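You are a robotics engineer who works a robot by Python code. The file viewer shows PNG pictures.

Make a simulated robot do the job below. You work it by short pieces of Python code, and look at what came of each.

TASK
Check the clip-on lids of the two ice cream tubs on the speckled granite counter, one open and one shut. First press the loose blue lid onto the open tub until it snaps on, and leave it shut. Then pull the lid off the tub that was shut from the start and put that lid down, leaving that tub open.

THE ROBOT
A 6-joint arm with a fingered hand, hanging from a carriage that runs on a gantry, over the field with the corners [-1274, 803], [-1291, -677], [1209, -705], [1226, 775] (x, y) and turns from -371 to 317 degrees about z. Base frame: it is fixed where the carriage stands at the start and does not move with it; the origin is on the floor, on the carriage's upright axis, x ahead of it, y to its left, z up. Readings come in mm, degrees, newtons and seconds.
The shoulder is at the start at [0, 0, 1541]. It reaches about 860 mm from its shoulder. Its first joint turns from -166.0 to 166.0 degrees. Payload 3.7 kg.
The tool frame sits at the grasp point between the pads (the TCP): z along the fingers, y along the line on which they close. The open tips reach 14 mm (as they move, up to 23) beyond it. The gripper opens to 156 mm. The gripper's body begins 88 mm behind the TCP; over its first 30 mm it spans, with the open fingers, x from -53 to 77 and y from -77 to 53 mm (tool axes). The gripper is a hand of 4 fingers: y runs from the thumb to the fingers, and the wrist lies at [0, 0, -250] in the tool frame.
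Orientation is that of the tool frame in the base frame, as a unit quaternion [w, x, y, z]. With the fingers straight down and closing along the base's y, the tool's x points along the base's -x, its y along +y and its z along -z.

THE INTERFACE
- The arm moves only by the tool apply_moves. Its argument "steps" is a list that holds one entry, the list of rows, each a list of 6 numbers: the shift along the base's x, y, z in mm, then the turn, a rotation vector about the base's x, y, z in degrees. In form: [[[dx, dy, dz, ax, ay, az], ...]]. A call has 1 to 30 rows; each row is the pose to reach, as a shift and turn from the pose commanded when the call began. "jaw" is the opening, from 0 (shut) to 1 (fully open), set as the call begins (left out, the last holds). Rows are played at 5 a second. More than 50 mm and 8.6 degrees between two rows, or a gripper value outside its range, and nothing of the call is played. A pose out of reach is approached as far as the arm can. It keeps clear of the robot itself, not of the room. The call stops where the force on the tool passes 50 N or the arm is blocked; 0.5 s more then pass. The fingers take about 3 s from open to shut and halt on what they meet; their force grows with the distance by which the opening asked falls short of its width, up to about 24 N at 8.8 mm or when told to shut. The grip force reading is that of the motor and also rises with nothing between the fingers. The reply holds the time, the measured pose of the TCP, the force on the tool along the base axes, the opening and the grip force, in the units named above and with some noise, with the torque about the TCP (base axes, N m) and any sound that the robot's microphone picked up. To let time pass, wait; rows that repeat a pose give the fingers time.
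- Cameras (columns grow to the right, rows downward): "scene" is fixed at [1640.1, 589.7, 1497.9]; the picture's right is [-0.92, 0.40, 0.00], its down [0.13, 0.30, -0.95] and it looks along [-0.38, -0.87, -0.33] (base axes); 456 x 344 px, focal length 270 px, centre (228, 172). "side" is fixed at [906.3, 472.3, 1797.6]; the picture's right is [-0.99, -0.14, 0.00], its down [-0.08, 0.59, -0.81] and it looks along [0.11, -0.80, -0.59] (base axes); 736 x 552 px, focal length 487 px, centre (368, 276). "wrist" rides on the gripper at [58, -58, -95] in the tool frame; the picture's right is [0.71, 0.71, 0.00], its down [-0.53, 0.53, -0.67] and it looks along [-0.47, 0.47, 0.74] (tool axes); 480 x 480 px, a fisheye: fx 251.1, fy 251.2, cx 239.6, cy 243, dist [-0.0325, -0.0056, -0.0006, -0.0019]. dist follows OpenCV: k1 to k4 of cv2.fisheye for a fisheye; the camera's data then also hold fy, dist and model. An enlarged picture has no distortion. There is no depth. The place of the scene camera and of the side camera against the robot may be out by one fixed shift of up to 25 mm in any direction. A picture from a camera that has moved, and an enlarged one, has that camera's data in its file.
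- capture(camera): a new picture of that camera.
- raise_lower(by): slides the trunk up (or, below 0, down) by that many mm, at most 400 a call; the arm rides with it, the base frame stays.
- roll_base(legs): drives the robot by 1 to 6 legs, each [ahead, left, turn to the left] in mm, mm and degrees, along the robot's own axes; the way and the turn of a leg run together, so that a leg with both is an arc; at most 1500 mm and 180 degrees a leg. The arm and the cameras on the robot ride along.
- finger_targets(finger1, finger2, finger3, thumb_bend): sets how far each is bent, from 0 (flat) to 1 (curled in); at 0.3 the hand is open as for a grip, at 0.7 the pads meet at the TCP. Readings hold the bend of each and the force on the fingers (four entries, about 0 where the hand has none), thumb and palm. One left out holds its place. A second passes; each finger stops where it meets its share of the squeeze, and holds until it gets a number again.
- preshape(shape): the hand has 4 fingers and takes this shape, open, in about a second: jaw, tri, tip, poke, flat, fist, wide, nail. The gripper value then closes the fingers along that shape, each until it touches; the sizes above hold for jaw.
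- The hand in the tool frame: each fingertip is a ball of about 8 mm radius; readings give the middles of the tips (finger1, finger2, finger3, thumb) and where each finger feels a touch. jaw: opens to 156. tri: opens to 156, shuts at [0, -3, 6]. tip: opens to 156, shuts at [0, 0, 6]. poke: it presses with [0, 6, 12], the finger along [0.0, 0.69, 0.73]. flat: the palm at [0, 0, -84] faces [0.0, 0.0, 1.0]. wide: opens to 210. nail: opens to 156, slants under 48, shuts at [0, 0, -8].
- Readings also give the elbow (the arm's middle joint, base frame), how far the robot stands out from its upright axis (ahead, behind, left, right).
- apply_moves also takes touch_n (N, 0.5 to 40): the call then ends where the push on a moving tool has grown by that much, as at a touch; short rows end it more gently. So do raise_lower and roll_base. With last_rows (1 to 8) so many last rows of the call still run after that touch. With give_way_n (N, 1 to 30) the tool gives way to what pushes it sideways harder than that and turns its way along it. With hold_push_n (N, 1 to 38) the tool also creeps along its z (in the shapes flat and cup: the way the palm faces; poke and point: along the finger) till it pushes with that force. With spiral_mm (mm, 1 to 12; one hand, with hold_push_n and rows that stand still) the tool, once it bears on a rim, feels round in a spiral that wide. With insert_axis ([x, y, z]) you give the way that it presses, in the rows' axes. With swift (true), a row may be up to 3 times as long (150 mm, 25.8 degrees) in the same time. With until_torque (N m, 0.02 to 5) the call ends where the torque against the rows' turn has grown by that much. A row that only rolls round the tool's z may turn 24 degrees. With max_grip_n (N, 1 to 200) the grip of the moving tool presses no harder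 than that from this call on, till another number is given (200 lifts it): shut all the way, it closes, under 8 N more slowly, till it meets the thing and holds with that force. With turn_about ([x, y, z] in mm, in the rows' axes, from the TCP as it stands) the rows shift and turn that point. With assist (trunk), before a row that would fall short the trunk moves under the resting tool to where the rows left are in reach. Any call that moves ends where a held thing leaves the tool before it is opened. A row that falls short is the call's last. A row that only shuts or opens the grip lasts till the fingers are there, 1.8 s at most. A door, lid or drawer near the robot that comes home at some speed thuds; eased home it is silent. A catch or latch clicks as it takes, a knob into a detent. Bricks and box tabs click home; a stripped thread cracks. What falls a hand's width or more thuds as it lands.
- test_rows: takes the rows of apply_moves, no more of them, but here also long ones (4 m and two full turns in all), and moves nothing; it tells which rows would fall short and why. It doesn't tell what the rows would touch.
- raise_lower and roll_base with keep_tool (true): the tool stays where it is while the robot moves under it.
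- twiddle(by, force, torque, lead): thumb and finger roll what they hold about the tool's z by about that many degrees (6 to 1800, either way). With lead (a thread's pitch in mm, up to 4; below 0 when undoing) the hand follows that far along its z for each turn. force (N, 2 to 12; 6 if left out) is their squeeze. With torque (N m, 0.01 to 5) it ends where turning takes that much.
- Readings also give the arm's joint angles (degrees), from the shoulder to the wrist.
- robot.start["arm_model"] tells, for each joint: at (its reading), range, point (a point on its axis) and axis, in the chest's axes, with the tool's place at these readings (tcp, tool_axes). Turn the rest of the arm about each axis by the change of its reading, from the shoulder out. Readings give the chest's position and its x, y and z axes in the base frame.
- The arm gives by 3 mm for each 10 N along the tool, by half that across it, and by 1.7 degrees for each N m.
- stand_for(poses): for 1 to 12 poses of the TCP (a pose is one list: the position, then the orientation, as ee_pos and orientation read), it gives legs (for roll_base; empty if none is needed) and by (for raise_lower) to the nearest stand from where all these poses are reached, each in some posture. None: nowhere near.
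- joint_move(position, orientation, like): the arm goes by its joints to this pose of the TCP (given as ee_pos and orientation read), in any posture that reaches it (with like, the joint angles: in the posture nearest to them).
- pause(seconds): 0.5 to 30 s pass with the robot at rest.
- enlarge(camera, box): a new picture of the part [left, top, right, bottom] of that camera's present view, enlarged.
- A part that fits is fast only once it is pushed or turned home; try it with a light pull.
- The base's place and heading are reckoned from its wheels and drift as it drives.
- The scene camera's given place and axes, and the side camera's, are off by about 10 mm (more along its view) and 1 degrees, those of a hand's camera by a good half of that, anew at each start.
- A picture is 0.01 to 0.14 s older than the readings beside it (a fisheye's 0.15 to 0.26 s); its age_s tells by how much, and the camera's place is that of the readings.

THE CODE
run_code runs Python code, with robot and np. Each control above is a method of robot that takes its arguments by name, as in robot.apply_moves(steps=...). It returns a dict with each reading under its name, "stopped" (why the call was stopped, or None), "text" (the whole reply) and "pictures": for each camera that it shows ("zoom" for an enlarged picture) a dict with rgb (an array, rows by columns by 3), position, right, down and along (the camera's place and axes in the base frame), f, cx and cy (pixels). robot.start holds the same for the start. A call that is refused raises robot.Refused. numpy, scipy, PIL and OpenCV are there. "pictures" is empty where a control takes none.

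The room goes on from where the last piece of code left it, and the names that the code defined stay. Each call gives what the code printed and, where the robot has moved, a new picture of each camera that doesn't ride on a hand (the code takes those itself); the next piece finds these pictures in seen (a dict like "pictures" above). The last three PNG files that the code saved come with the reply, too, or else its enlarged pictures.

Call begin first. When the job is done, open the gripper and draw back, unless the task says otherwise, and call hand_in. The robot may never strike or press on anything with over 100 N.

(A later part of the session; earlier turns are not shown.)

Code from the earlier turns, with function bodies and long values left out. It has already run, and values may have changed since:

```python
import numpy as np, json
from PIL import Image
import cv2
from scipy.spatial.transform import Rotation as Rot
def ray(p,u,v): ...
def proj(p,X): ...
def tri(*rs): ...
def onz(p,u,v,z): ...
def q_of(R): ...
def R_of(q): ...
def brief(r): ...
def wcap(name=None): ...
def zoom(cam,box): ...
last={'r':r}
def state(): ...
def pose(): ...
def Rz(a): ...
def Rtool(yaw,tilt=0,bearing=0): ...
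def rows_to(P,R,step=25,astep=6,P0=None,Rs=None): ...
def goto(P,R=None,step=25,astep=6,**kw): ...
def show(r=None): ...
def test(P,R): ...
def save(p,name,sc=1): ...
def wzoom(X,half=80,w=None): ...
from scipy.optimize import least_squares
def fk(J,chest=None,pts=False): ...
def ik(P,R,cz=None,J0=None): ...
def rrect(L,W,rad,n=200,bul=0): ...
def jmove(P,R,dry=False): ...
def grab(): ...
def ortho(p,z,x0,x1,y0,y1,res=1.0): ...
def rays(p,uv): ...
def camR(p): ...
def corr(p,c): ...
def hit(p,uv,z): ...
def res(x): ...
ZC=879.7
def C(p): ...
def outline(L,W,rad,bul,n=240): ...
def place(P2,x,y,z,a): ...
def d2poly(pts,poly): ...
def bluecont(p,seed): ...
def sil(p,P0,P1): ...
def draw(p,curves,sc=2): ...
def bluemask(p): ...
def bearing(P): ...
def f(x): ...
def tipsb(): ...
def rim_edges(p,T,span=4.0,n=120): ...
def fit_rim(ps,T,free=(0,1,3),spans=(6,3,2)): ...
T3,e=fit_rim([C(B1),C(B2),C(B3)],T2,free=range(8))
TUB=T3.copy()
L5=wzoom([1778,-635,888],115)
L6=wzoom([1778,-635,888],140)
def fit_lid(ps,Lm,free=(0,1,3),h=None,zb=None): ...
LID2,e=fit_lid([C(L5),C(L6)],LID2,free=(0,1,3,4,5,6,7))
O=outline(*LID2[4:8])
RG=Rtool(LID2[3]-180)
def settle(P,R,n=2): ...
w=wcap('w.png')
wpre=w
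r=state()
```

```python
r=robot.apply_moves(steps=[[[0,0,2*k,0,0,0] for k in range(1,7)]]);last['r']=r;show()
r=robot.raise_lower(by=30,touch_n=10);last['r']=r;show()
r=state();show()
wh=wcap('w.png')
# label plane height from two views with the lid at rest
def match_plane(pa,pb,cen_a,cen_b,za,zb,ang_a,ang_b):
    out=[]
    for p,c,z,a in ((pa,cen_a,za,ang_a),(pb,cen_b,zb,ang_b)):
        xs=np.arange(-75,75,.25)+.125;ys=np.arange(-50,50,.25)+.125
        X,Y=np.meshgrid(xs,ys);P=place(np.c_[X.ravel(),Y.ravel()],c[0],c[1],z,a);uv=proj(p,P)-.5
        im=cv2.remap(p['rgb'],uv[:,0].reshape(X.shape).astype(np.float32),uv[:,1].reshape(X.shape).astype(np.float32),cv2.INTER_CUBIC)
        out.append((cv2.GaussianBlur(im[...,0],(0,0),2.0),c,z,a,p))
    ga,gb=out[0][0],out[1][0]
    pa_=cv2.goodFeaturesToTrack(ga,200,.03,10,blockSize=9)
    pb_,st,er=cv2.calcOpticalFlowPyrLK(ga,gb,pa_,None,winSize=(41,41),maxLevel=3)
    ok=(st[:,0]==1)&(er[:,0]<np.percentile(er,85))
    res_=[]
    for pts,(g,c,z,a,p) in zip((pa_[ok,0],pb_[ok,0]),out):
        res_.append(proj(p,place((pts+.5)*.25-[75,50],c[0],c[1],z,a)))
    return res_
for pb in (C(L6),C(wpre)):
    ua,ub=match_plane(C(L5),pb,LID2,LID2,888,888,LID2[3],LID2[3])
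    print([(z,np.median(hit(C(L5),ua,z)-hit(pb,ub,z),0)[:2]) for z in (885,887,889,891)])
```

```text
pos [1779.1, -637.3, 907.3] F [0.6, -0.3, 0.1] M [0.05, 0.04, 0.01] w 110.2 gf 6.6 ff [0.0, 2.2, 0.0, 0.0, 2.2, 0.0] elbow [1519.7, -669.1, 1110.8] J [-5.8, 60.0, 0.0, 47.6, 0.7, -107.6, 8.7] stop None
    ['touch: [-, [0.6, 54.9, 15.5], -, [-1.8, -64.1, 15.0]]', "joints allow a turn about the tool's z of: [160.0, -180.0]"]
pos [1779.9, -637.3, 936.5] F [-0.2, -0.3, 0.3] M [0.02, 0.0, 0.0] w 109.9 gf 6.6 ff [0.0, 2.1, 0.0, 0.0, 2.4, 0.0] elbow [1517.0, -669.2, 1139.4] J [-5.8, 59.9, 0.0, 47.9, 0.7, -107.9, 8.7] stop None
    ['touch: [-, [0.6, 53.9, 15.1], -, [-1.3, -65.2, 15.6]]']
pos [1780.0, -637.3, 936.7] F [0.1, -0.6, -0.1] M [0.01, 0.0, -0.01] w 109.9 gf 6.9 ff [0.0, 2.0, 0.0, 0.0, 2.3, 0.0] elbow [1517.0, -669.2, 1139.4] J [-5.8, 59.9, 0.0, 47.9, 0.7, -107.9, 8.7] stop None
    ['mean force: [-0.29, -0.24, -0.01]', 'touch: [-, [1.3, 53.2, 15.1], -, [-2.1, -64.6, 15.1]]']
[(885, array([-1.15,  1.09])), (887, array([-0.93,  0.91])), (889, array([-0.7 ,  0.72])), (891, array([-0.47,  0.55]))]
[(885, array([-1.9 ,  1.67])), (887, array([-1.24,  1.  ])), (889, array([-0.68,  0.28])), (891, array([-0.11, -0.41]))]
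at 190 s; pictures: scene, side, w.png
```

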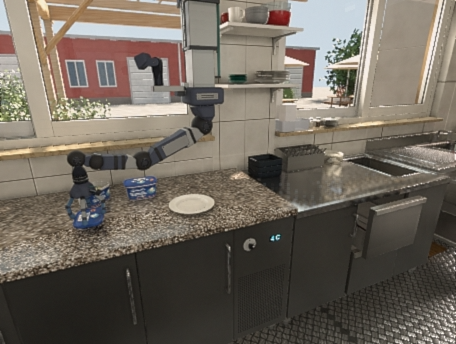

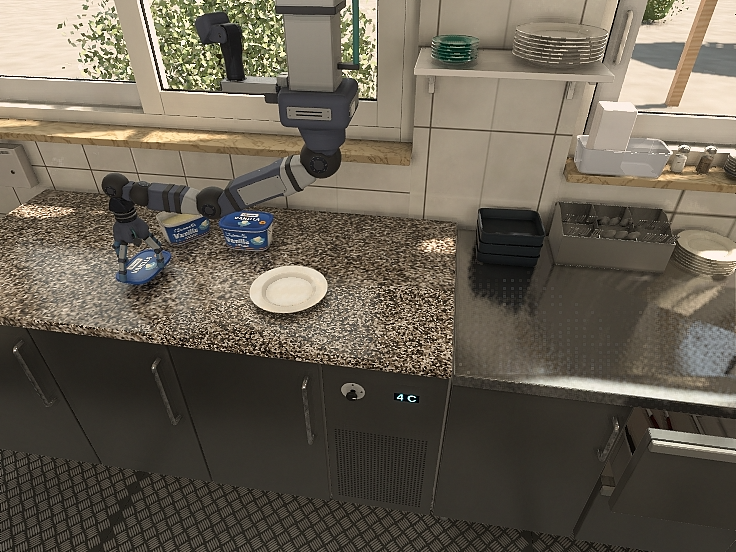

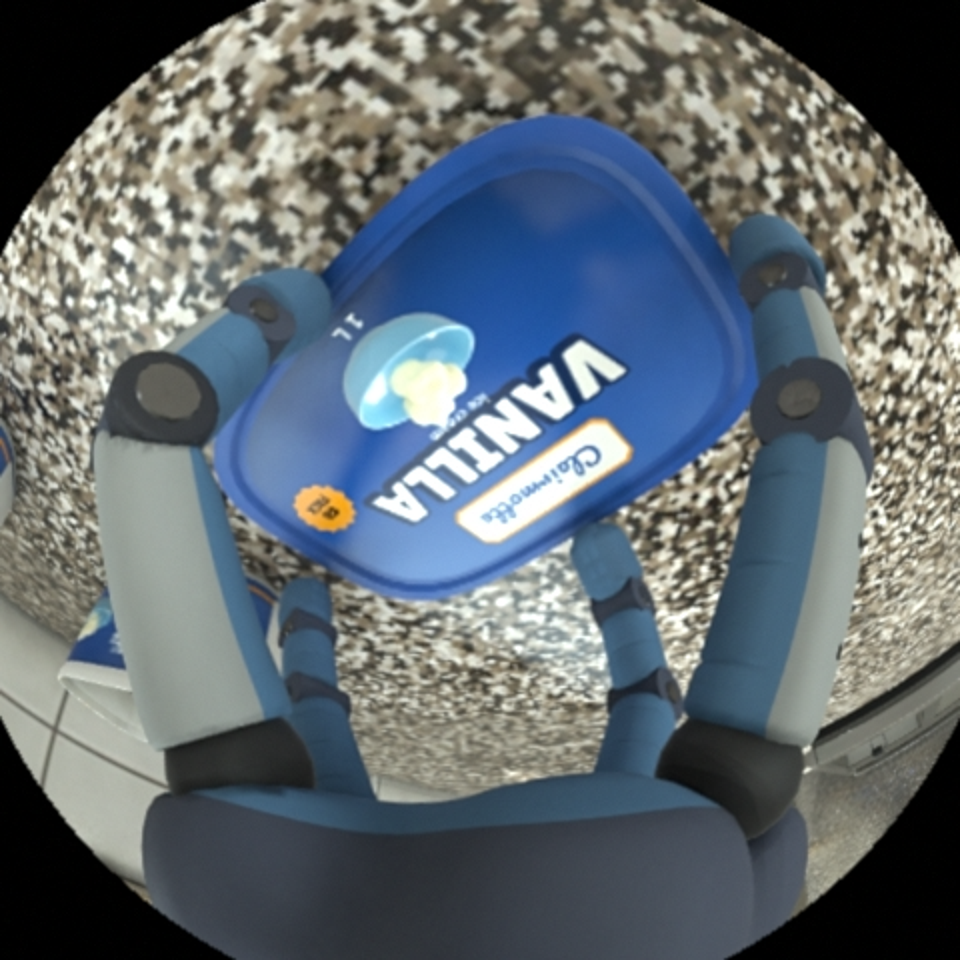

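```python
print(last['r']['fingertips'],last['r']['bend'])
save(zoom('scene',[50,180,126,237]),'z1.png',2)
save(zoom('side',[85,205,205,295]),'z2.png',1.3)
```

```text
[[90.1, -0.1, 5.1], [-0.3, 53.8, 7.2], [-93.0, -0.9, 4.3], [-0.8, -62.0, 7.5]] [0.27, 0.47, 0.24, 0.38]
at 190 s; pictures: z1.png, z2.png
```

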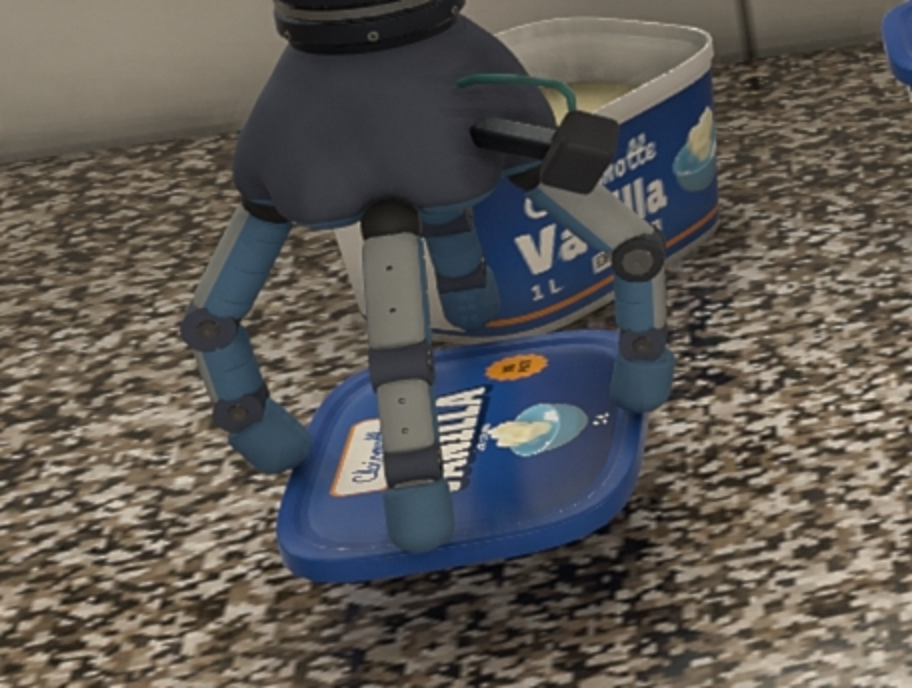

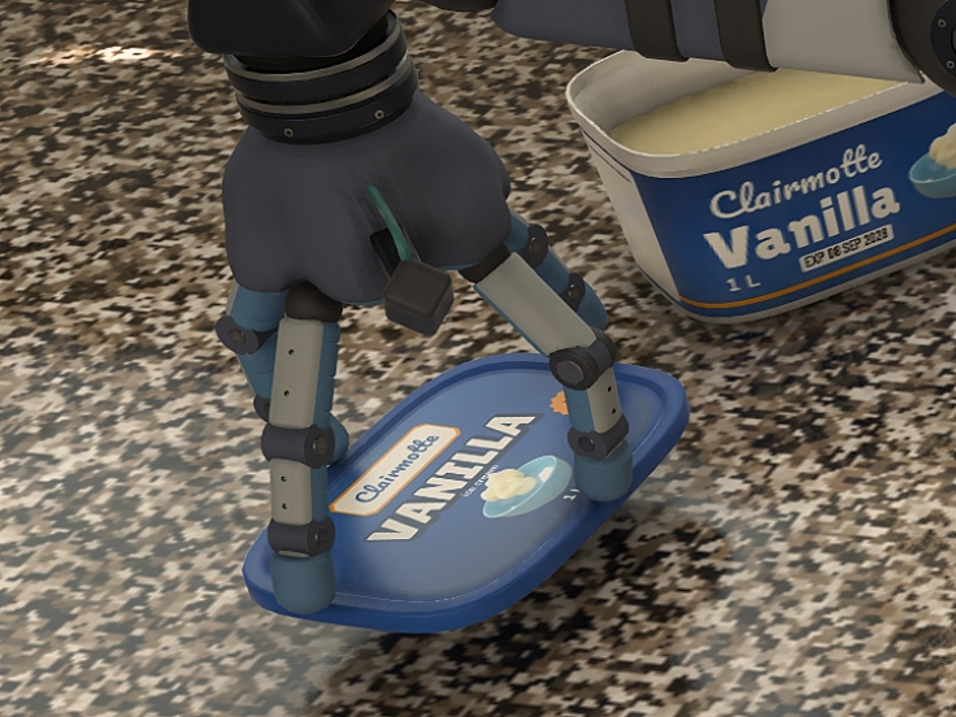

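```python
r=robot.raise_lower(by=-22,touch_n=3);last['r']=r;show()
r=robot.apply_moves(steps=[[[0,0,-1.0*k,0,0,0] for k in range(1,20)]],touch_n=1.5);last['r']=r;show()
r=robot.apply_moves(steps=[[[0]*6]*10],jaw=1.0);last['r']=r;show()
r=robot.raise_lower(by=60);last['r']=r;show()
ims=[]
for sh in ('tip','nail','jaw','wide'):
    robot.preshape(shape=sh);robot.apply_moves(steps=[[[0]*6]*5],jaw=1.0)
    for j in ((0.76,0.55) if sh!='wide' else (0.85,0.57)):
        r=robot.apply_moves(steps=[[[0]*6]*8],jaw=j,max_grip_n=200);print(sh,j,r['fingertips'],r['bend'])
        ims.append(zoom('scene',[50,165,126,222])['rgb'])
last['r']=r
Image.fromarray(np.vstack([np.hstack(ims[0::2]),np.hstack(ims[1::2])])).save('z1.png')
```

```text
pos [1780.5, -638.0, 915.9] F [-0.8, -0.2, -0.1] M [-0.02, 0.02, -0.02] w 109.9 gf 6.9 ff [0.1, 2.1, 0.0, 0.0, 2.3, 0.0] elbow [1519.2, -667.8, 1118.6] J [-5.8, 59.9, 0.0, 47.7, 0.7, -107.6, 8.7] stop None
    ['touch: [-, [0.8, 53.3, 15.2], -, [-2.2, -64.7, 14.7]]']
pos [1780.2, -638.4, 903.7] F [-0.3, -0.3, 0.2] M [-0.01, 0.0, 0.0] w 109.9 gf 7.1 ff [0.1, 2.7, 0.0, 0.0, 2.4, 0.0] elbow [1518.3, -667.9, 1111.5] J [-5.8, 59.3, 0.0, 46.4, 0.8, -105.8, 8.6] stop stopped in row 14: the force on the tool changed by as much as was asked; the commanded pose now lies on the row's line, as far along as the tool got
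    ['touch: [-, [1.1, 53.6, 15.4], -, [-2.3, -66.1, 15.4]]', "joints allow a turn about the tool's z of: [160.0, -180.0]", "stopped in row 14: the force on the tool changed by as much as was asked; the commanded pose now lies on the row's line, as far along as the tool got"]
pos [1780.0, -638.4, 903.6] F [0.3, 0.2, 0.1] M [0.0, 0.04, -0.01] w 154.6 gf 0.1 ff [0.0, 0.0, 0.1, 0.0, 0.1, 0.0] elbow [1518.3, -667.9, 1111.5] J [-5.8, 59.3, 0.0, 46.3, 0.8, -105.7, 8.6] stop None
    ['mean force: [-0.1, 0.01, 0.12]', "joints allow a turn about the tool's z of: [160.0, -180.0]"]
pos [1780.2, -638.4, 962.8] F [-0.2, -0.5, 0.4] M [0.02, -0.01, -0.02] w 154.6 gf 0.0 ff [0.0, 0.0, 0.1, 0.0, 0.0, 0.0] elbow [1518.0, -666.4, 1175.1] J [-5.8, 59.4, 0.0, 46.5, 0.8, -105.9, 8.6] stop None
tip 0.76 [[114.2, 0.0, -11.3], [-0.2, 67.1, 6.5], [-113.8, 0.1, -9.8], [-0.1, -67.3, 4.9]] [0.03, 0.4, 0.02, 0.4]
tip 0.55 [[114.5, 0.1, -9.8], [-0.2, 50.5, 6.2], [-110.0, 0.4, -7.1], [-0.6, -50.2, 6.5]] [0.03, 0.48, 0.08, 0.48]
nail 0.76 [[112.6, 0.3, -9.1], [0.2, 67.1, 6.7], [-113.3, -0.2, -11.3], [0.1, -66.6, 6.1]] [0.05, 0.4, 0.03, 0.4]
nail 0.55 [[114.3, 0.5, -10.8], [-0.3, 51.0, 6.2], [-113.3, -0.2, -11.3], [-0.6, -50.9, 5.5]] [0.01, 0.48, 0.03, 0.48]
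jaw 0.76 [[67.1, -0.6, 7.4], [-0.1, 67.0, 5.0], [-67.4, -0.5, 6.0], [0.3, -67.4, 7.0]] [0.4, 0.4, 0.4, 0.4]
jaw 0.55 [[50.1, -0.9, 5.8], [0.0, 50.6, 6.3], [-50.5, -0.3, 6.1], [-0.3, -50.6, 6.6]] [0.48, 0.48, 0.48, 0.48]
wide 0.85 [[96.8, -0.3, -0.3], [-0.4, 97.1, -0.6], [-97.2, 0.0, -0.4], [-0.4, -96.7, -1.5]] [0.21, 0.21, 0.22, 0.17]
wide 0.57 [[68.5, 0.4, 5.3], [0.2, 68.2, 5.9], [-68.2, 0.2, 5.4], [-0.3, -68.0, 5.5]] [0.39, 0.39, 0.39, 0.4]
at 230 s; pictures: scene, side, z1.png
```

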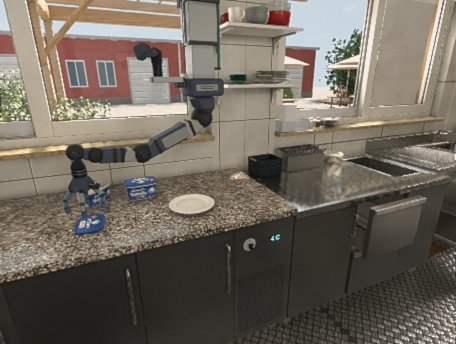

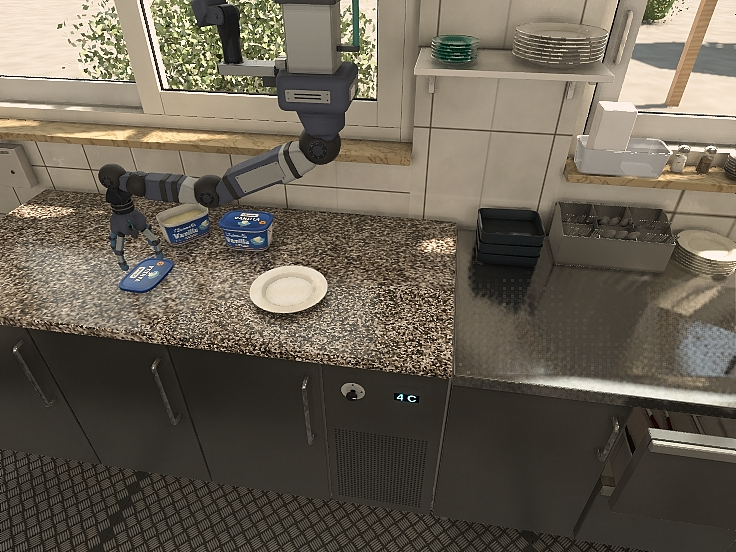

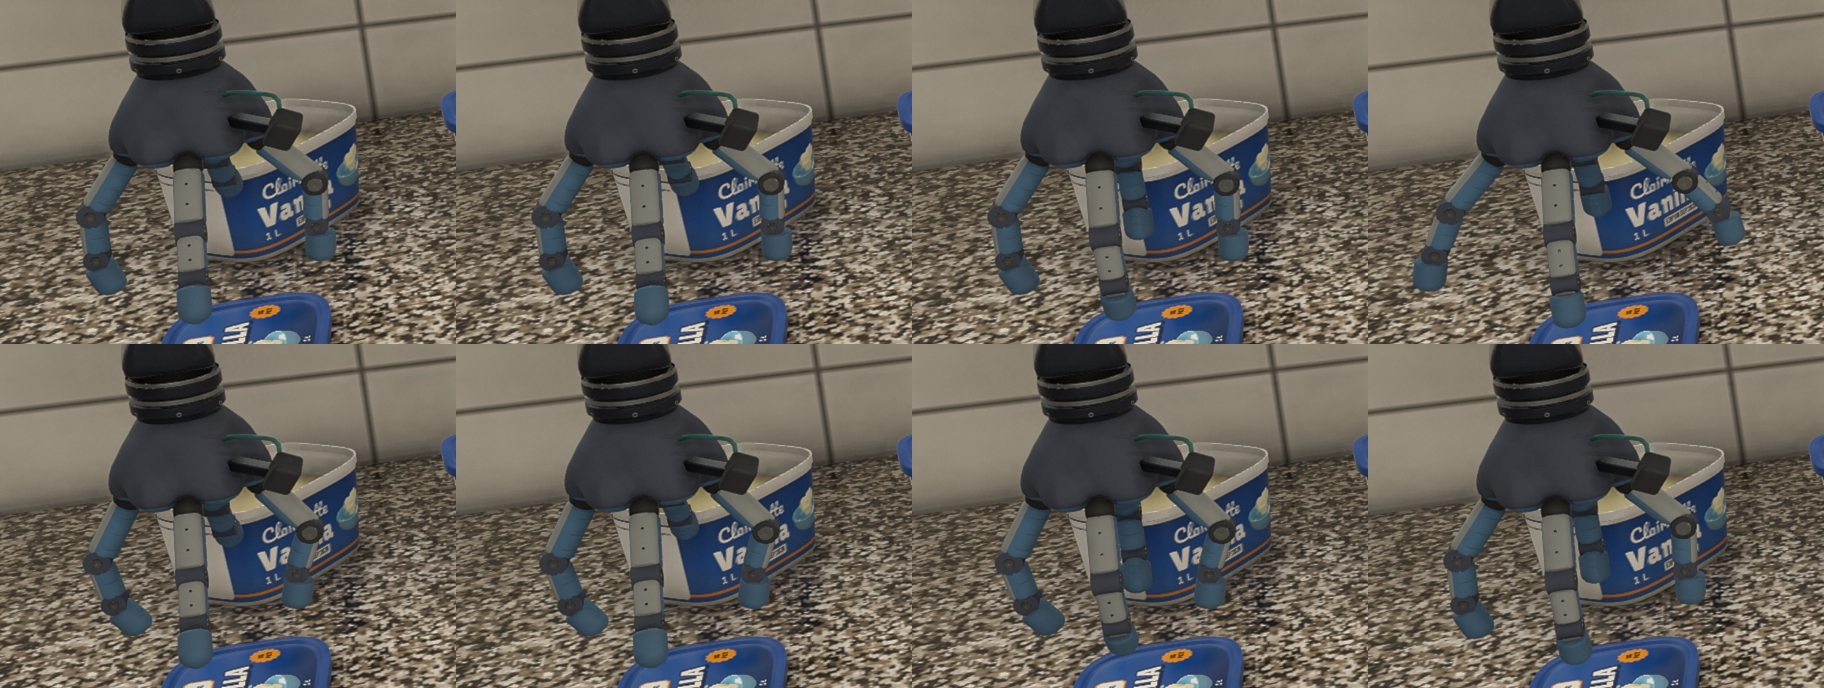

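```python
r=robot.preshape(shape='nail');r=robot.apply_moves(steps=[[[0]*6]*6],jaw=1.0);last['r']=r
state();L7=wzoom(LID2[:3],140)
LID3,e=fit_lid([C(L7)],LID2);print(LID3,e)
RG=Rtool(LID3[3]-180)
goto([LID3[0],LID3[1],960],RG)
r=robot.raise_lower(by=-48);last['r']=r
settle([LID3[0],LID3[1],908],RG)
r=goto([LID3[0],LID3[1],890],RG,step=1.5,touch_n=1.5);show()
for j in (0.83,0.79,0.76,0.73):
    r=robot.apply_moves(steps=[[[0]*6]*5],jaw=j,max_grip_n=5);last['r']=r;print(j,r['fingertips']);show()
    if min(r['finger forces'][1],r['finger forces'][4])>3: break
wg=wcap('w.png')
save(zoom('scene',[50,180,126,237]),'z1.png',2)
```

```text
[1774.49 -638.15  890.     86.71  171.07  116.87   27.2     0.09] 0.7151768546124778
settled [1775.3 -638.2  906.9] [ 0.16 -0.17  0.2 ]
STOPPED stopped in row 12: the force on the tool changed by as much as was asked; the commanded pose now lies on the row's line, as far along as the tool got
pos [1774.4, -638.2, 894.0] F [0.1, -0.5, 0.6] M [0.01, 0.07, 0.0] w 155.6 gf 0.1 ff [0.0, 0.1, 0.1, 0.0, 1.1, 0.0] elbow [1507.7, -668.6, 1111.3] J [-5.8, 56.3, 0.0, 47.9, -0.3, -104.0, 10.2] stop stopped in row 12: the force on the tool changed by as much as was asked; the commanded pose now lies on the row's line, as far along as the tool got
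    ['touch: [-, -, -, [0.5, -86.3, 13.5]]', "joints allow a turn about the tool's z of: [160.0, -180.0]", "stopped in row 12: the force on the tool changed by as much as was asked; the commanded pose now lies on the row's line, as far along as the tool got"]
0.83 [[99.6, 0.1, 1.2], [0.0, 67.9, 7.1], [-103.9, 0.0, -2.2], [0.7, -70.5, 6.9]]
pos [1773.9, -638.7, 895.3] F [0.0, -0.3, 4.0] M [0.01, -0.04, -0.02] w 127.8 gf 3.5 ff [0.0, 2.4, 0.1, 0.0, 1.8, 0.0] elbow [1507.7, -668.6, 1111.3] J [-5.8, 56.3, 0.0, 48.3, -0.4, -104.1, 10.3] stop None
    ['mean force: [0.05, -0.02, 2.76]', 'touch: [-, [0.1, 70.7, 15.9], -, [0.0, -75.3, 15.1]]', "joints allow a turn about the tool's z of: [160.0, -180.0]"]
0.79 [[110.2, 0.2, -6.9], [-0.6, 65.9, 6.1], [-110.1, -0.6, -8.3], [0.0, -67.8, 6.2]]
pos [1774.5, -638.9, 894.6] F [-0.4, 0.1, 3.1] M [-0.01, -0.03, 0.0] w 116.6 gf 0.6 ff [0.0, 2.4, 0.0, 0.1, 1.5, 0.0] elbow [1508.0, -667.5, 1113.7] J [-5.8, 56.2, 0.0, 48.2, -0.4, -104.0, 10.3] stop None
    ['mean force: [-0.13, 0.09, 2.85]', 'touch: [-, [0.1, 67.1, 13.3], -, [0.2, -67.5, 11.4]]', "joints allow a turn about the tool's z of: [160.0, -180.0]"]
0.76 [[110.2, 0.2, -6.9], [0.2, 67.2, 5.8], [-110.1, -0.6, -8.3], [-0.3, -69.3, 6.4]]
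pos [1774.2, -638.9, 894.5] F [0.0, 1.1, 2.7] M [0.04, -0.05, 0.03] w 117.5 gf 0.0 ff [0.1, 1.8, 0.1, 0.0, 1.1, 0.0] elbow [1508.0, -667.5, 1113.7] J [-5.8, 56.1, 0.0, 48.2, -0.4, -104.1, 10.2] stop None
    ['mean force: [-0.25, 0.03, 2.63]', 'touch: [-, [-0.6, 69.1, 15.0], -, [0.0, -71.9, 12.9]]', "joints allow a turn about the tool's z of: [160.0, -180.0]"]
0.73 [[102.5, -0.1, -1.9], [-0.3, 64.7, 6.5], [-102.9, 0.4, -1.6], [0.1, -67.4, 6.1]]
pos [1774.3, -638.9, 894.7] F [-0.2, 0.1, 3.4] M [0.02, -0.17, 0.02] w 114.5 gf 3.0 ff [0.0, 5.4, 0.0, 0.0, 3.0, 0.0] elbow [1508.0, -667.5, 1113.7] J [-5.8, 56.1, 0.0, 48.4, -0.5, -104.1, 10.3] stop None
    ['mean force: [-0.19, 0.12, 3.05]', 'touch: [-, [-0.2, 63.8, 9.4], -, [0.2, -62.1, 6.5]]', "joints allow a turn about the tool's z of: [160.0, -180.0]"]
at 248 s; pictures: scene, side, w.png, z1.png
```

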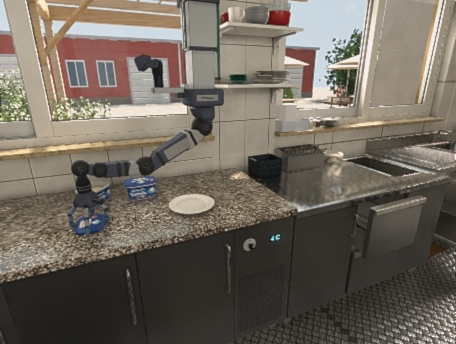

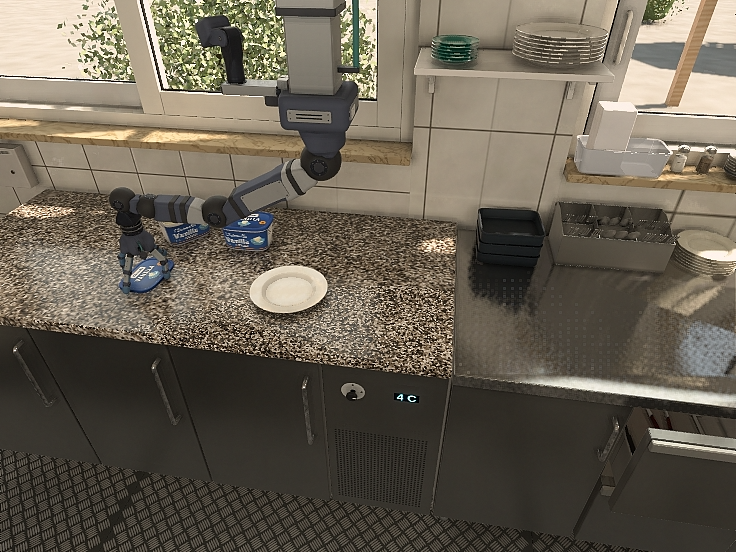

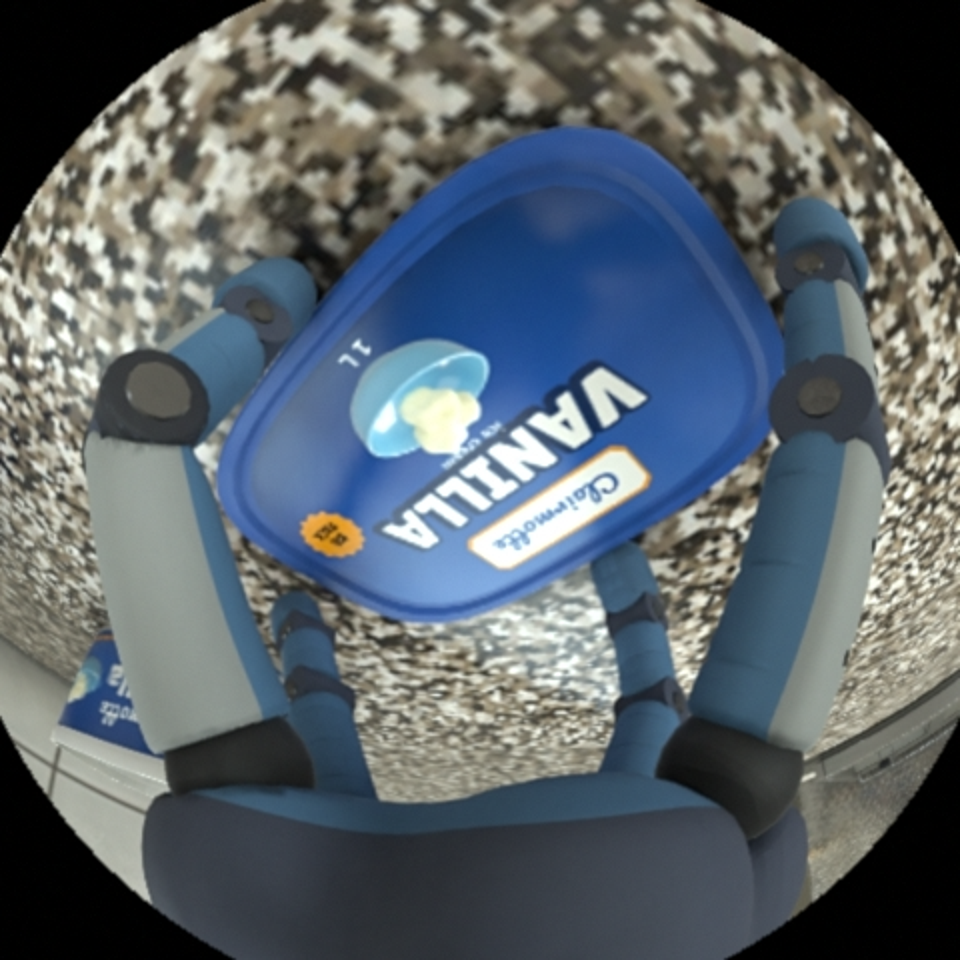

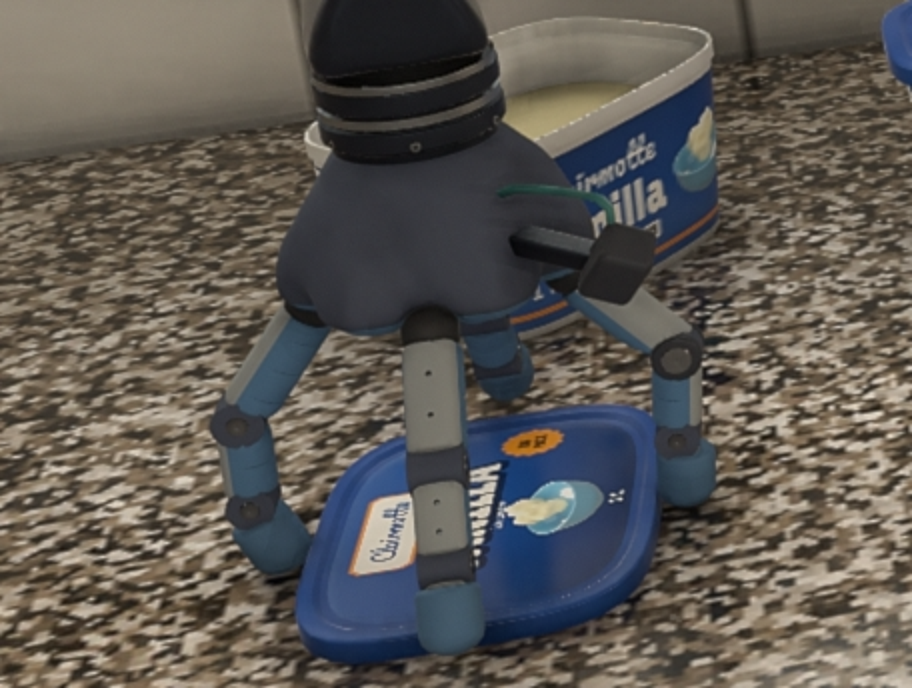

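```python
r=robot.apply_moves(steps=[[[0,0,1.5*k,0,0,0] for k in range(1,9)]]);last['r']=r;show()
r=state();show();print(r['fingertips'])
wh=wcap('w.png')
save(zoom('scene',[50,180,126,237]),'z1.png',2)
```

```text
pos [1773.7, -637.8, 906.2] F [0.0, -0.3, -0.5] M [0.0, 0.0, -0.03] w 114.1 gf 2.5 ff [0.2, 4.0, 0.0, 0.1, 4.1, 0.0] elbow [1511.6, -670.5, 1114.1] J [-5.8, 56.5, 0.0, 50.1, -0.3, -106.3, 10.2] stop None
    ['touch: [-, [0.0, 59.3, 5.6], -, [-0.5, -60.5, 6.0]]', "joints allow a turn about the tool's z of: [160.0, -180.0]"]
pos [1773.8, -637.8, 906.0] F [-0.9, 0.6, 0.5] M [-0.02, 0.01, 0.01] w 114.4 gf 4.2 ff [0.0, 4.0, 0.1, 0.0, 4.0, 0.1] elbow [1511.6, -670.5, 1114.1] J [-5.8, 56.5, 0.0, 50.0, -0.3, -106.3, 10.2] stop None
    ['mean force: [-0.08, -0.02, -0.42]', 'touch: [-, [0.0, 59.2, 5.9], -, [-0.2, -61.3, 6.2]]']
[[104.4, 0.4, -3.0], [-0.3, 64.7, 6.5], [-103.7, 0.2, -3.2], [0.1, -67.4, 6.1]]
at 250 s; pictures: scene, side, w.png, z1.png
```

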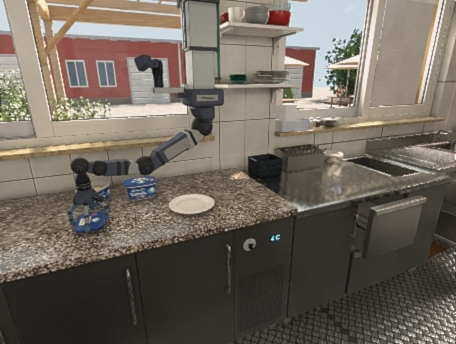

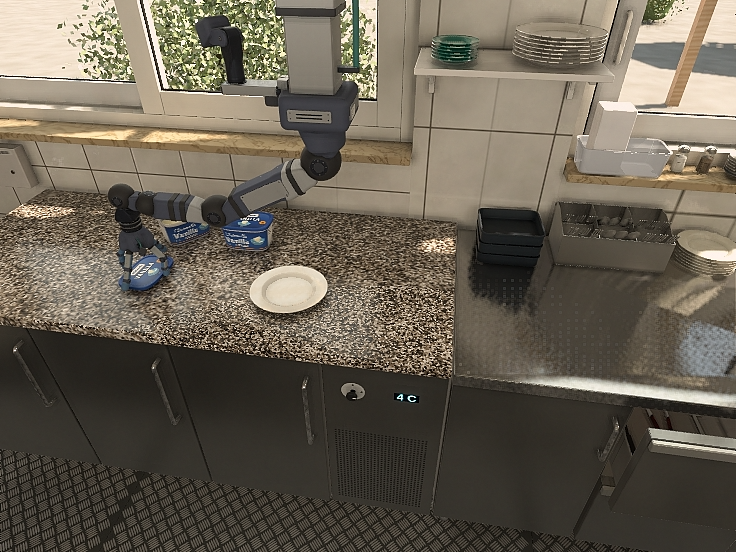

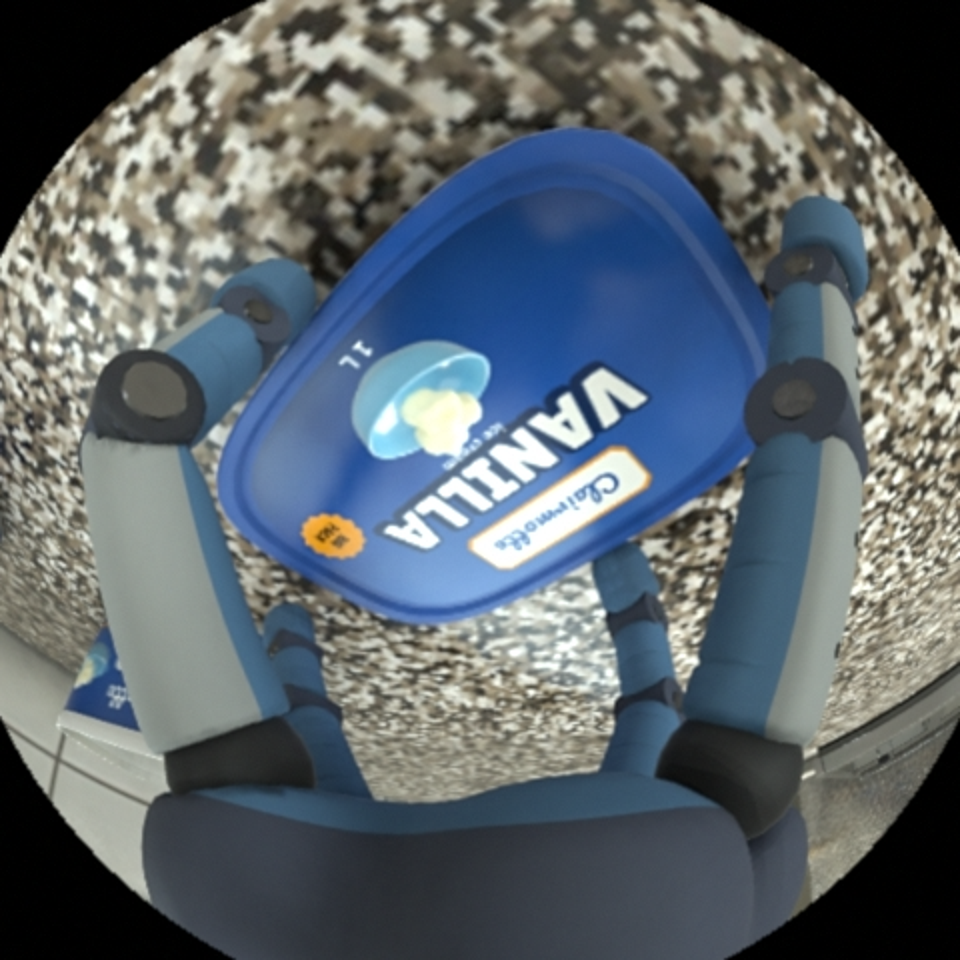

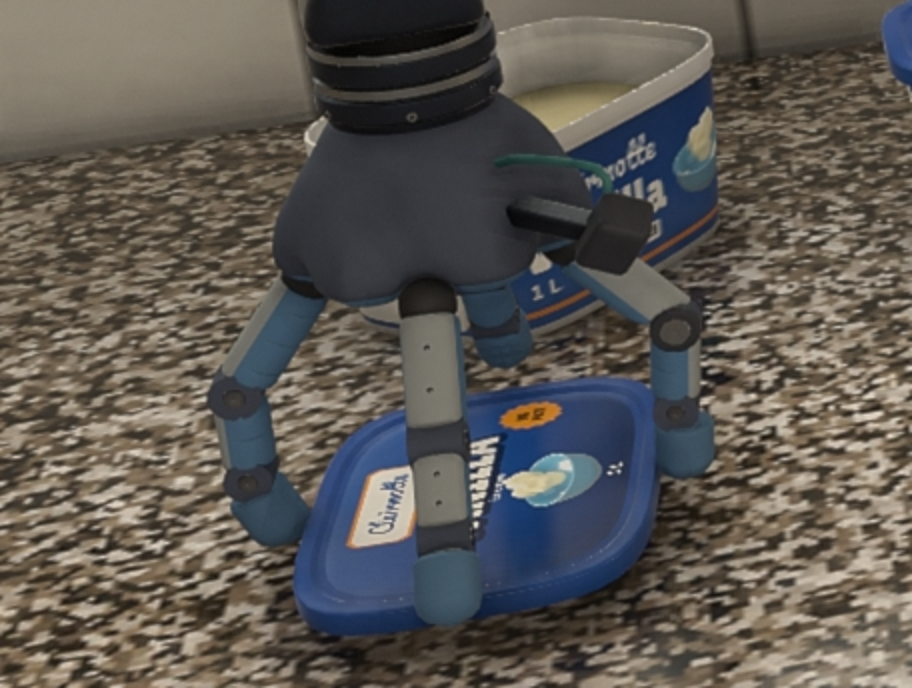

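```python
def lid_in_hand(w,guess=None):
    p,R=pose();pw=C(w)
    ang=np.degrees(np.arctan2(R[1,0],R[0,0]))
    cen=p+R@np.array([0,-1,4.5])
    ua,ub=match_plane(C(L7),pw,LID3,cen,890,cen[2],LID3[3],ang)
    Xl=(hit(C(L7),ua,890.)-[LID3[0],LID3[1],890])@Rz(LID3[3])
    def f(x): return (proj(pw,Xl@(Rot.from_rotvec(np.radians(x[3:])).as_matrix()@Rz(ang)).T+x[:3])-ub).ravel()
    o=least_squares(f,np.r_[cen,0,0,0],loss='soft_l1',f_scale=.3)
    Rl=Rot.from_rotvec(np.radians(o.x[3:])).as_matrix()@Rz(ang)
    return R.T@(o.x[:3]-p),R.T@Rl,o.x,len(ua),np.median(abs(o.fun))
print(lid_in_hand(wh)[::2],lid_in_hand(wh)[3])
r=robot.raise_lower(by=110,touch_n=10);last['r']=r;show()
print(ik(np.array([TUB[0],TUB[1],1016]),Rtool(TUB[3]-180)))
r=goto([TUB[0],TUB[1],1016],Rtool(TUB[3]-180),step=12,astep=2.5);show()
state();wh=wcap('w.png');Z1=wzoom(pose()[0],150)
for w in (wh,Z1):
    o_=lid_in_hand(w);print(o_[0],o_[2:])
save(zoom('scene',[55,155,131,212]),'z1.png',2)
```

```text
(array([ 0.11, -1.81,  6.05]), array([1772.03, -637.6 ,  899.95,   -0.27,    0.4 ,    0.  ]), np.float64(0.12823585970554063)) 114
pos [1774.5, -638.8, 1015.7] F [0.2, -0.8, 0.0] M [0.02, -0.01, 0.0] w 114.2 gf 3.1 ff [0.0, 4.9, 0.0, 0.1, 4.9, 0.1] elbow [1509.5, -667.5, 1223.1] J [-5.8, 56.6, 0.0, 49.9, -0.3, -106.3, 10.2] stop None
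    ['touch: [-, [0.3, 59.8, 5.5], -, [0.6, -61.2, 5.9]]']
(array([  19.42,   60.13,    0.  ,   42.46,    0.01, -102.61,   19.67]), 0.0, array([1504.68, -802.81, 1242.7 ]))
pos [1757.7, -887.2, 1014.5] F [0.0, -0.4, -0.7] M [-0.01, 0.01, -0.01] w 115.2 gf 1.7 ff [0.1, 2.9, 0.0, 0.1, 3.0, 0.0] elbow [1505.7, -802.9, 1244.2] J [19.3, 60.5, 0.0, 41.8, -0.1, -102.4, 19.5] stop None
    ['touch: [-, [0.6, 59.0, 6.7], -, [0.0, -60.5, 5.7]]', "joints allow a turn about the tool's z of: [150.0, -190.0]"]
[ 1.76 -2.21  5.36] (array([1757.05, -884.35, 1009.14,   -0.54,    1.16,    0.11]), 113, np.float64(0.13712745800197013))
[ 1.69 -1.86  5.35] (array([1757.27, -884.63, 1009.15,   -0.62,    1.3 ,    0.14]), 113, np.float64(0.2981095056993297))
at 263 s; pictures: scene, side, w.png, z1.png
```

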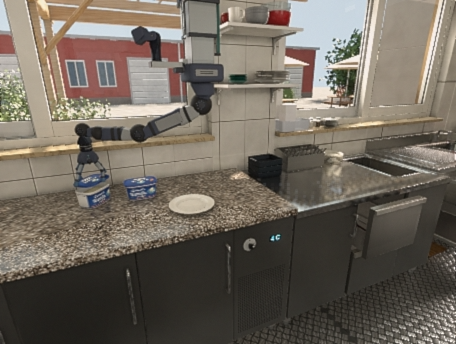

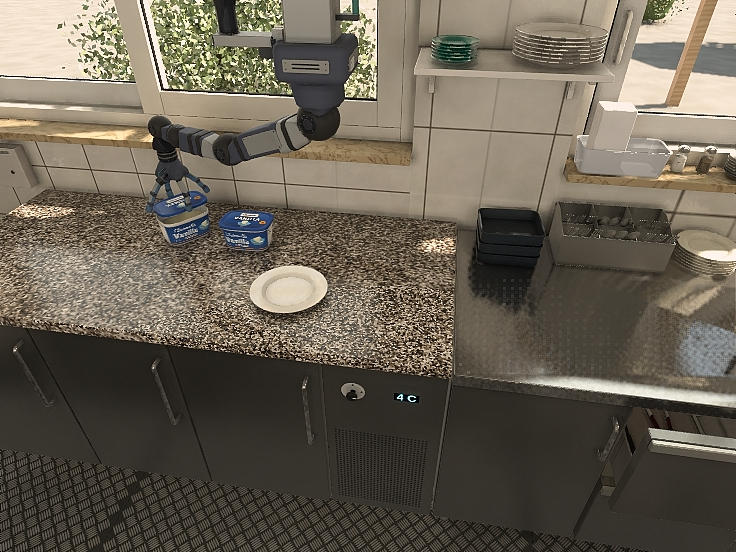

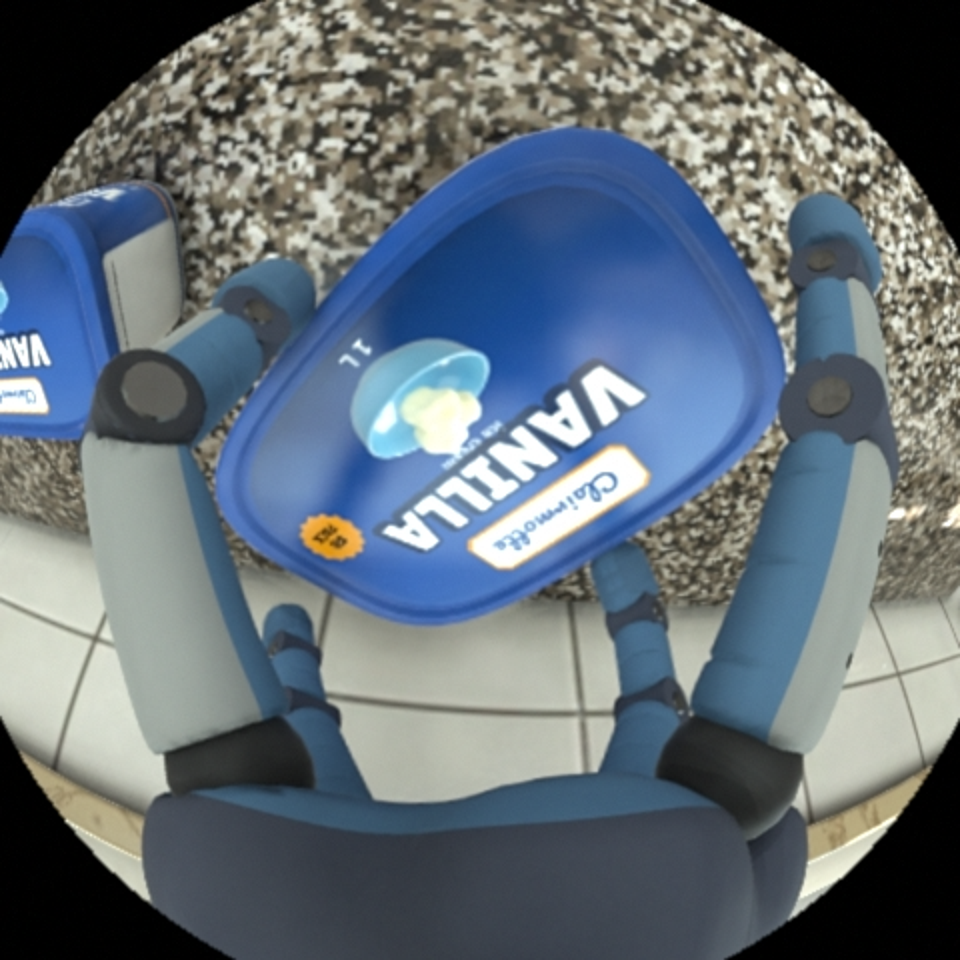

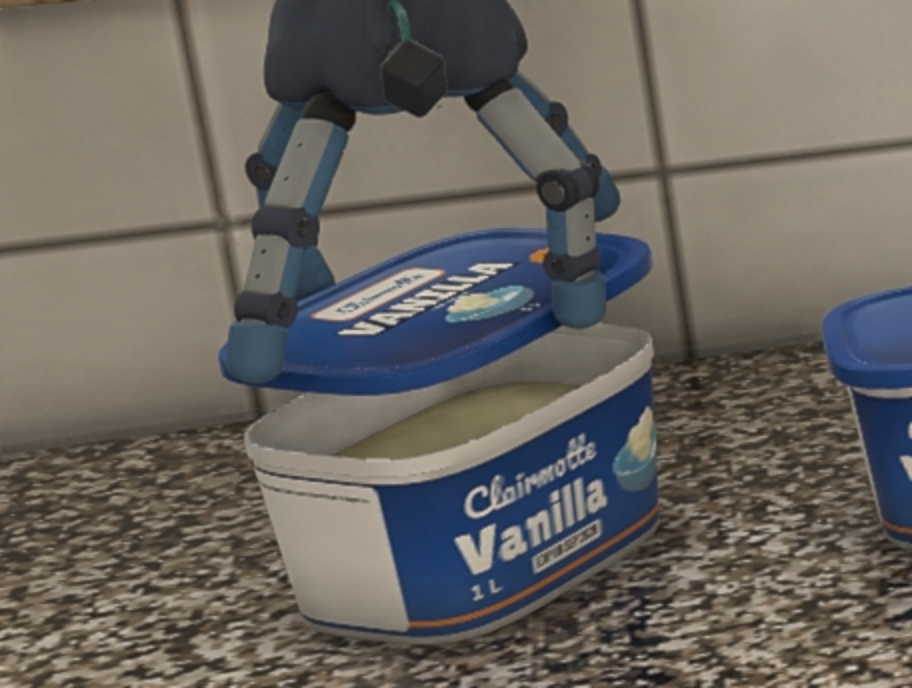

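```python
RP=Rot.from_rotvec(np.radians([0.4,-0.8,-0.1])).as_matrix()@Rtool(TUB[3]-180)
off=np.array([1.5,-1.4,5.4])
PP=np.array([1757.5,-888.6,984.])-RP@off
print(PP,ik(PP,RP,last['r']['chest position'][2]-25))
r=robot.raise_lower(by=-20,touch_n=3);last['r']=r
goto(PP,RP,step=2,astep=.5);settle(PP,RP,3);show()
wh=wcap();o_=lid_in_hand(wh);print(o_[0],o_[2:])
save(zoom('scene',[66,170,126,215]),'z1.png',2)
save(zoom('side',[145,188,225,248]),'z2.png',1.3)
```

```text
[1757.58 -890.68  989.39] (array([  19.49,   59.51,    0.  ,   43.47,    2.99, -102.38,   16.79]), 0.0, array([1503.1, -802.7, 1214.3]))
settled [1759.1 -891.7  988.4] [0.   0.03 0.11]
pos [1759.1, -891.7, 988.4] F [-1.2, -0.3, -0.8] M [0.0, 0.02, -0.01] w 114.2 gf 3.8 ff [0.0, 3.7, 0.1, 0.0, 3.7, 0.0] elbow [1503.1, -802.3, 1221.8] J [19.4, 59.7, 0.0, 41.4, 3.9, -100.5, 16.0] stop None
    ['mean force: [-0.03, -0.18, 0.06]', 'touch: [-, [0.1, 58.6, 6.1], -, [-0.3, -61.4, 6.6]]']
[ 1.68 -0.75  6.71] (array([1759.66, -889.88,  981.71,   -0.89,    0.36,    0.12]), 114, np.float64(0.10556358556098644))
at 273 s; pictures: scene, side, z1.png, z2.png
```

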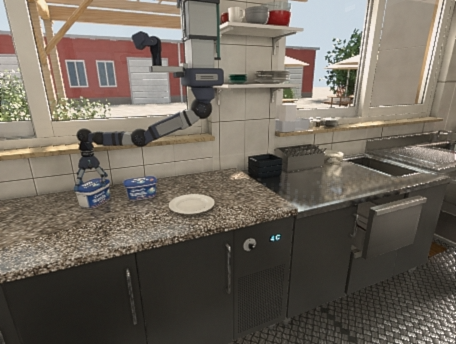

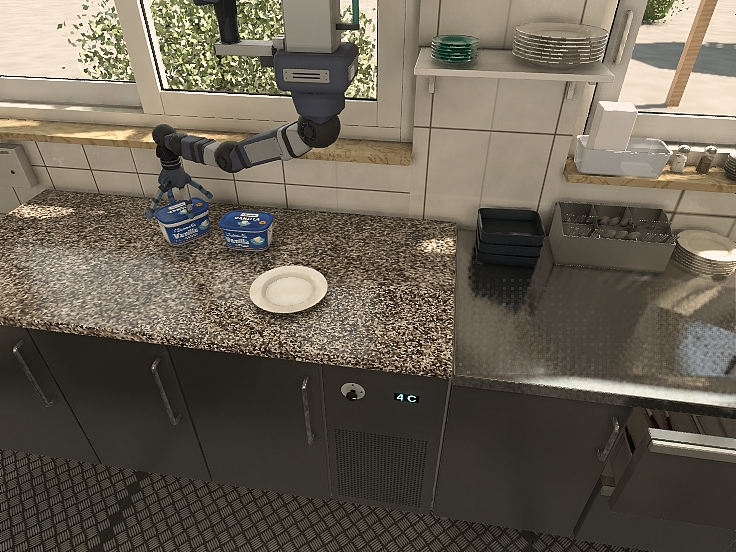

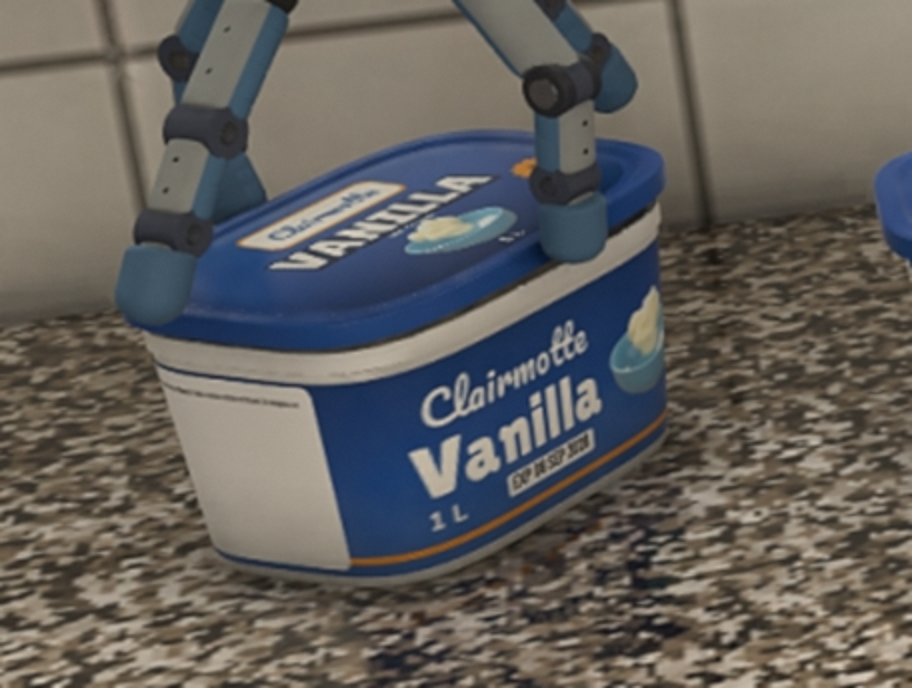

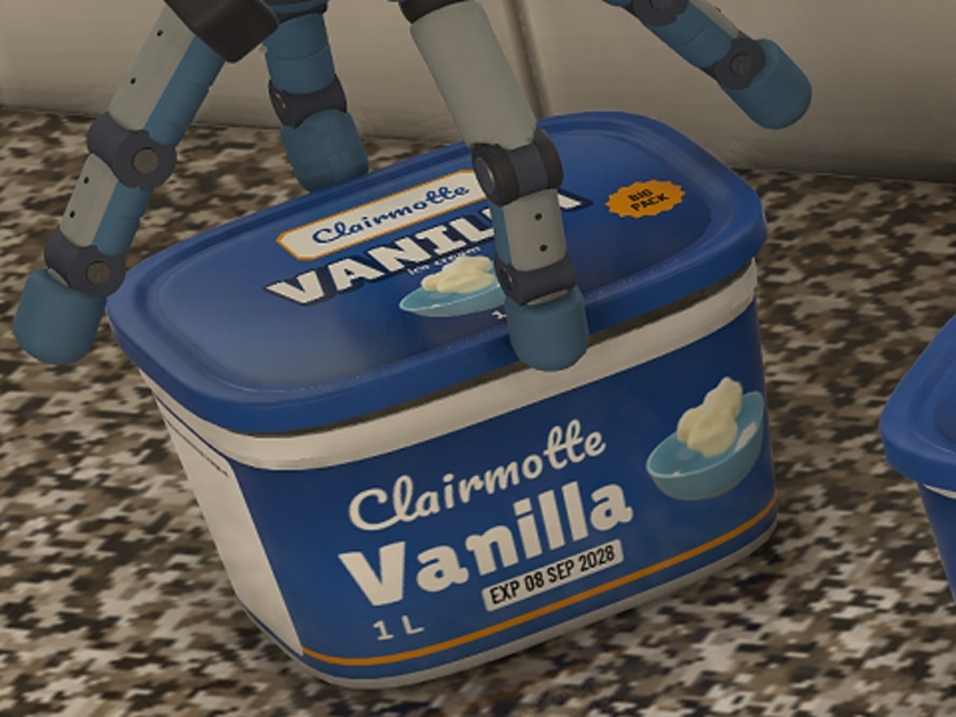

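```python
r=robot.apply_moves(steps=[[[-1.5,1.0,0,0.4,0,0]]*2]);last['r']=r
ps=[]
for i in range(3):
    state();ps.append(lid_in_hand(wcap())[2])
print(np.array(ps),np.mean(ps,0))
r=robot.apply_moves(steps=[[[0,0,-0.8*k,0,0,0] for k in range(1,21)]],touch_n=2.0);last['r']=r;show()
state();show()
wh=wcap();o_=lid_in_hand(wh);print(o_[0],o_[2:])
save(zoom('scene',[66,170,126,215]),'z1.png',2)
save(zoom('side',[145,188,225,248]),'z2.png',1.3)
```

```text
[[1757.5  -889.06  982.04   -0.55    0.27    0.11]
 [1757.56 -889.1   981.83   -0.44    0.59    0.13]
 [1757.14 -888.7   981.63   -0.54    0.3     0.13]] [1757.4  -888.95  981.83   -0.51    0.38    0.12]
pos [1758.6, -890.7, 977.4] F [-1.1, -0.4, 1.6] M [0.03, 0.04, 0.0] w 114.5 gf 1.9 ff [0.0, 2.5, 0.0, 0.0, 2.9, 0.0] elbow [1504.5, -800.4, 1220.2] J [19.1, 59.5, 0.0, 39.5, 8.4, -98.4, 11.8] stop stopped in row 18: the force on the tool changed by as much as was asked; the commanded pose now lies on the row's line, as far along as the tool got
    ['touch: [-, [0.0, 58.7, 6.5], -, [0.0, -60.9, 6.3]]', "joints allow a turn about the tool's z of: [160.0, -180.0]", "stopped in row 18: the force on the tool changed by as much as was asked; the commanded pose now lies on the row's line, as far along as the tool got"]
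pos [1758.5, -890.6, 977.5] F [-0.4, 1.5, 1.2] M [0.06, 0.03, 0.0] w 114.5 gf 2.0 ff [0.0, 2.4, 0.0, 0.1, 2.9, 0.0] elbow [1504.5, -800.4, 1220.2] J [19.1, 59.6, 0.0, 39.4, 8.5, -98.4, 11.8] stop None
    ['mean force: [0.27, 0.47, 1.8]', 'touch: [-, [0.3, 59.4, 5.9], -, [-0.4, -60.5, 5.6]]']
[ 0.95 -0.79  5.39] (array([1758.58, -889.28,  972.13,    0.07,    0.05,    0.08]), 113, np.float64(0.12503003103259402))
at 280 s; pictures: scene, side, z1.png, z2.png
```

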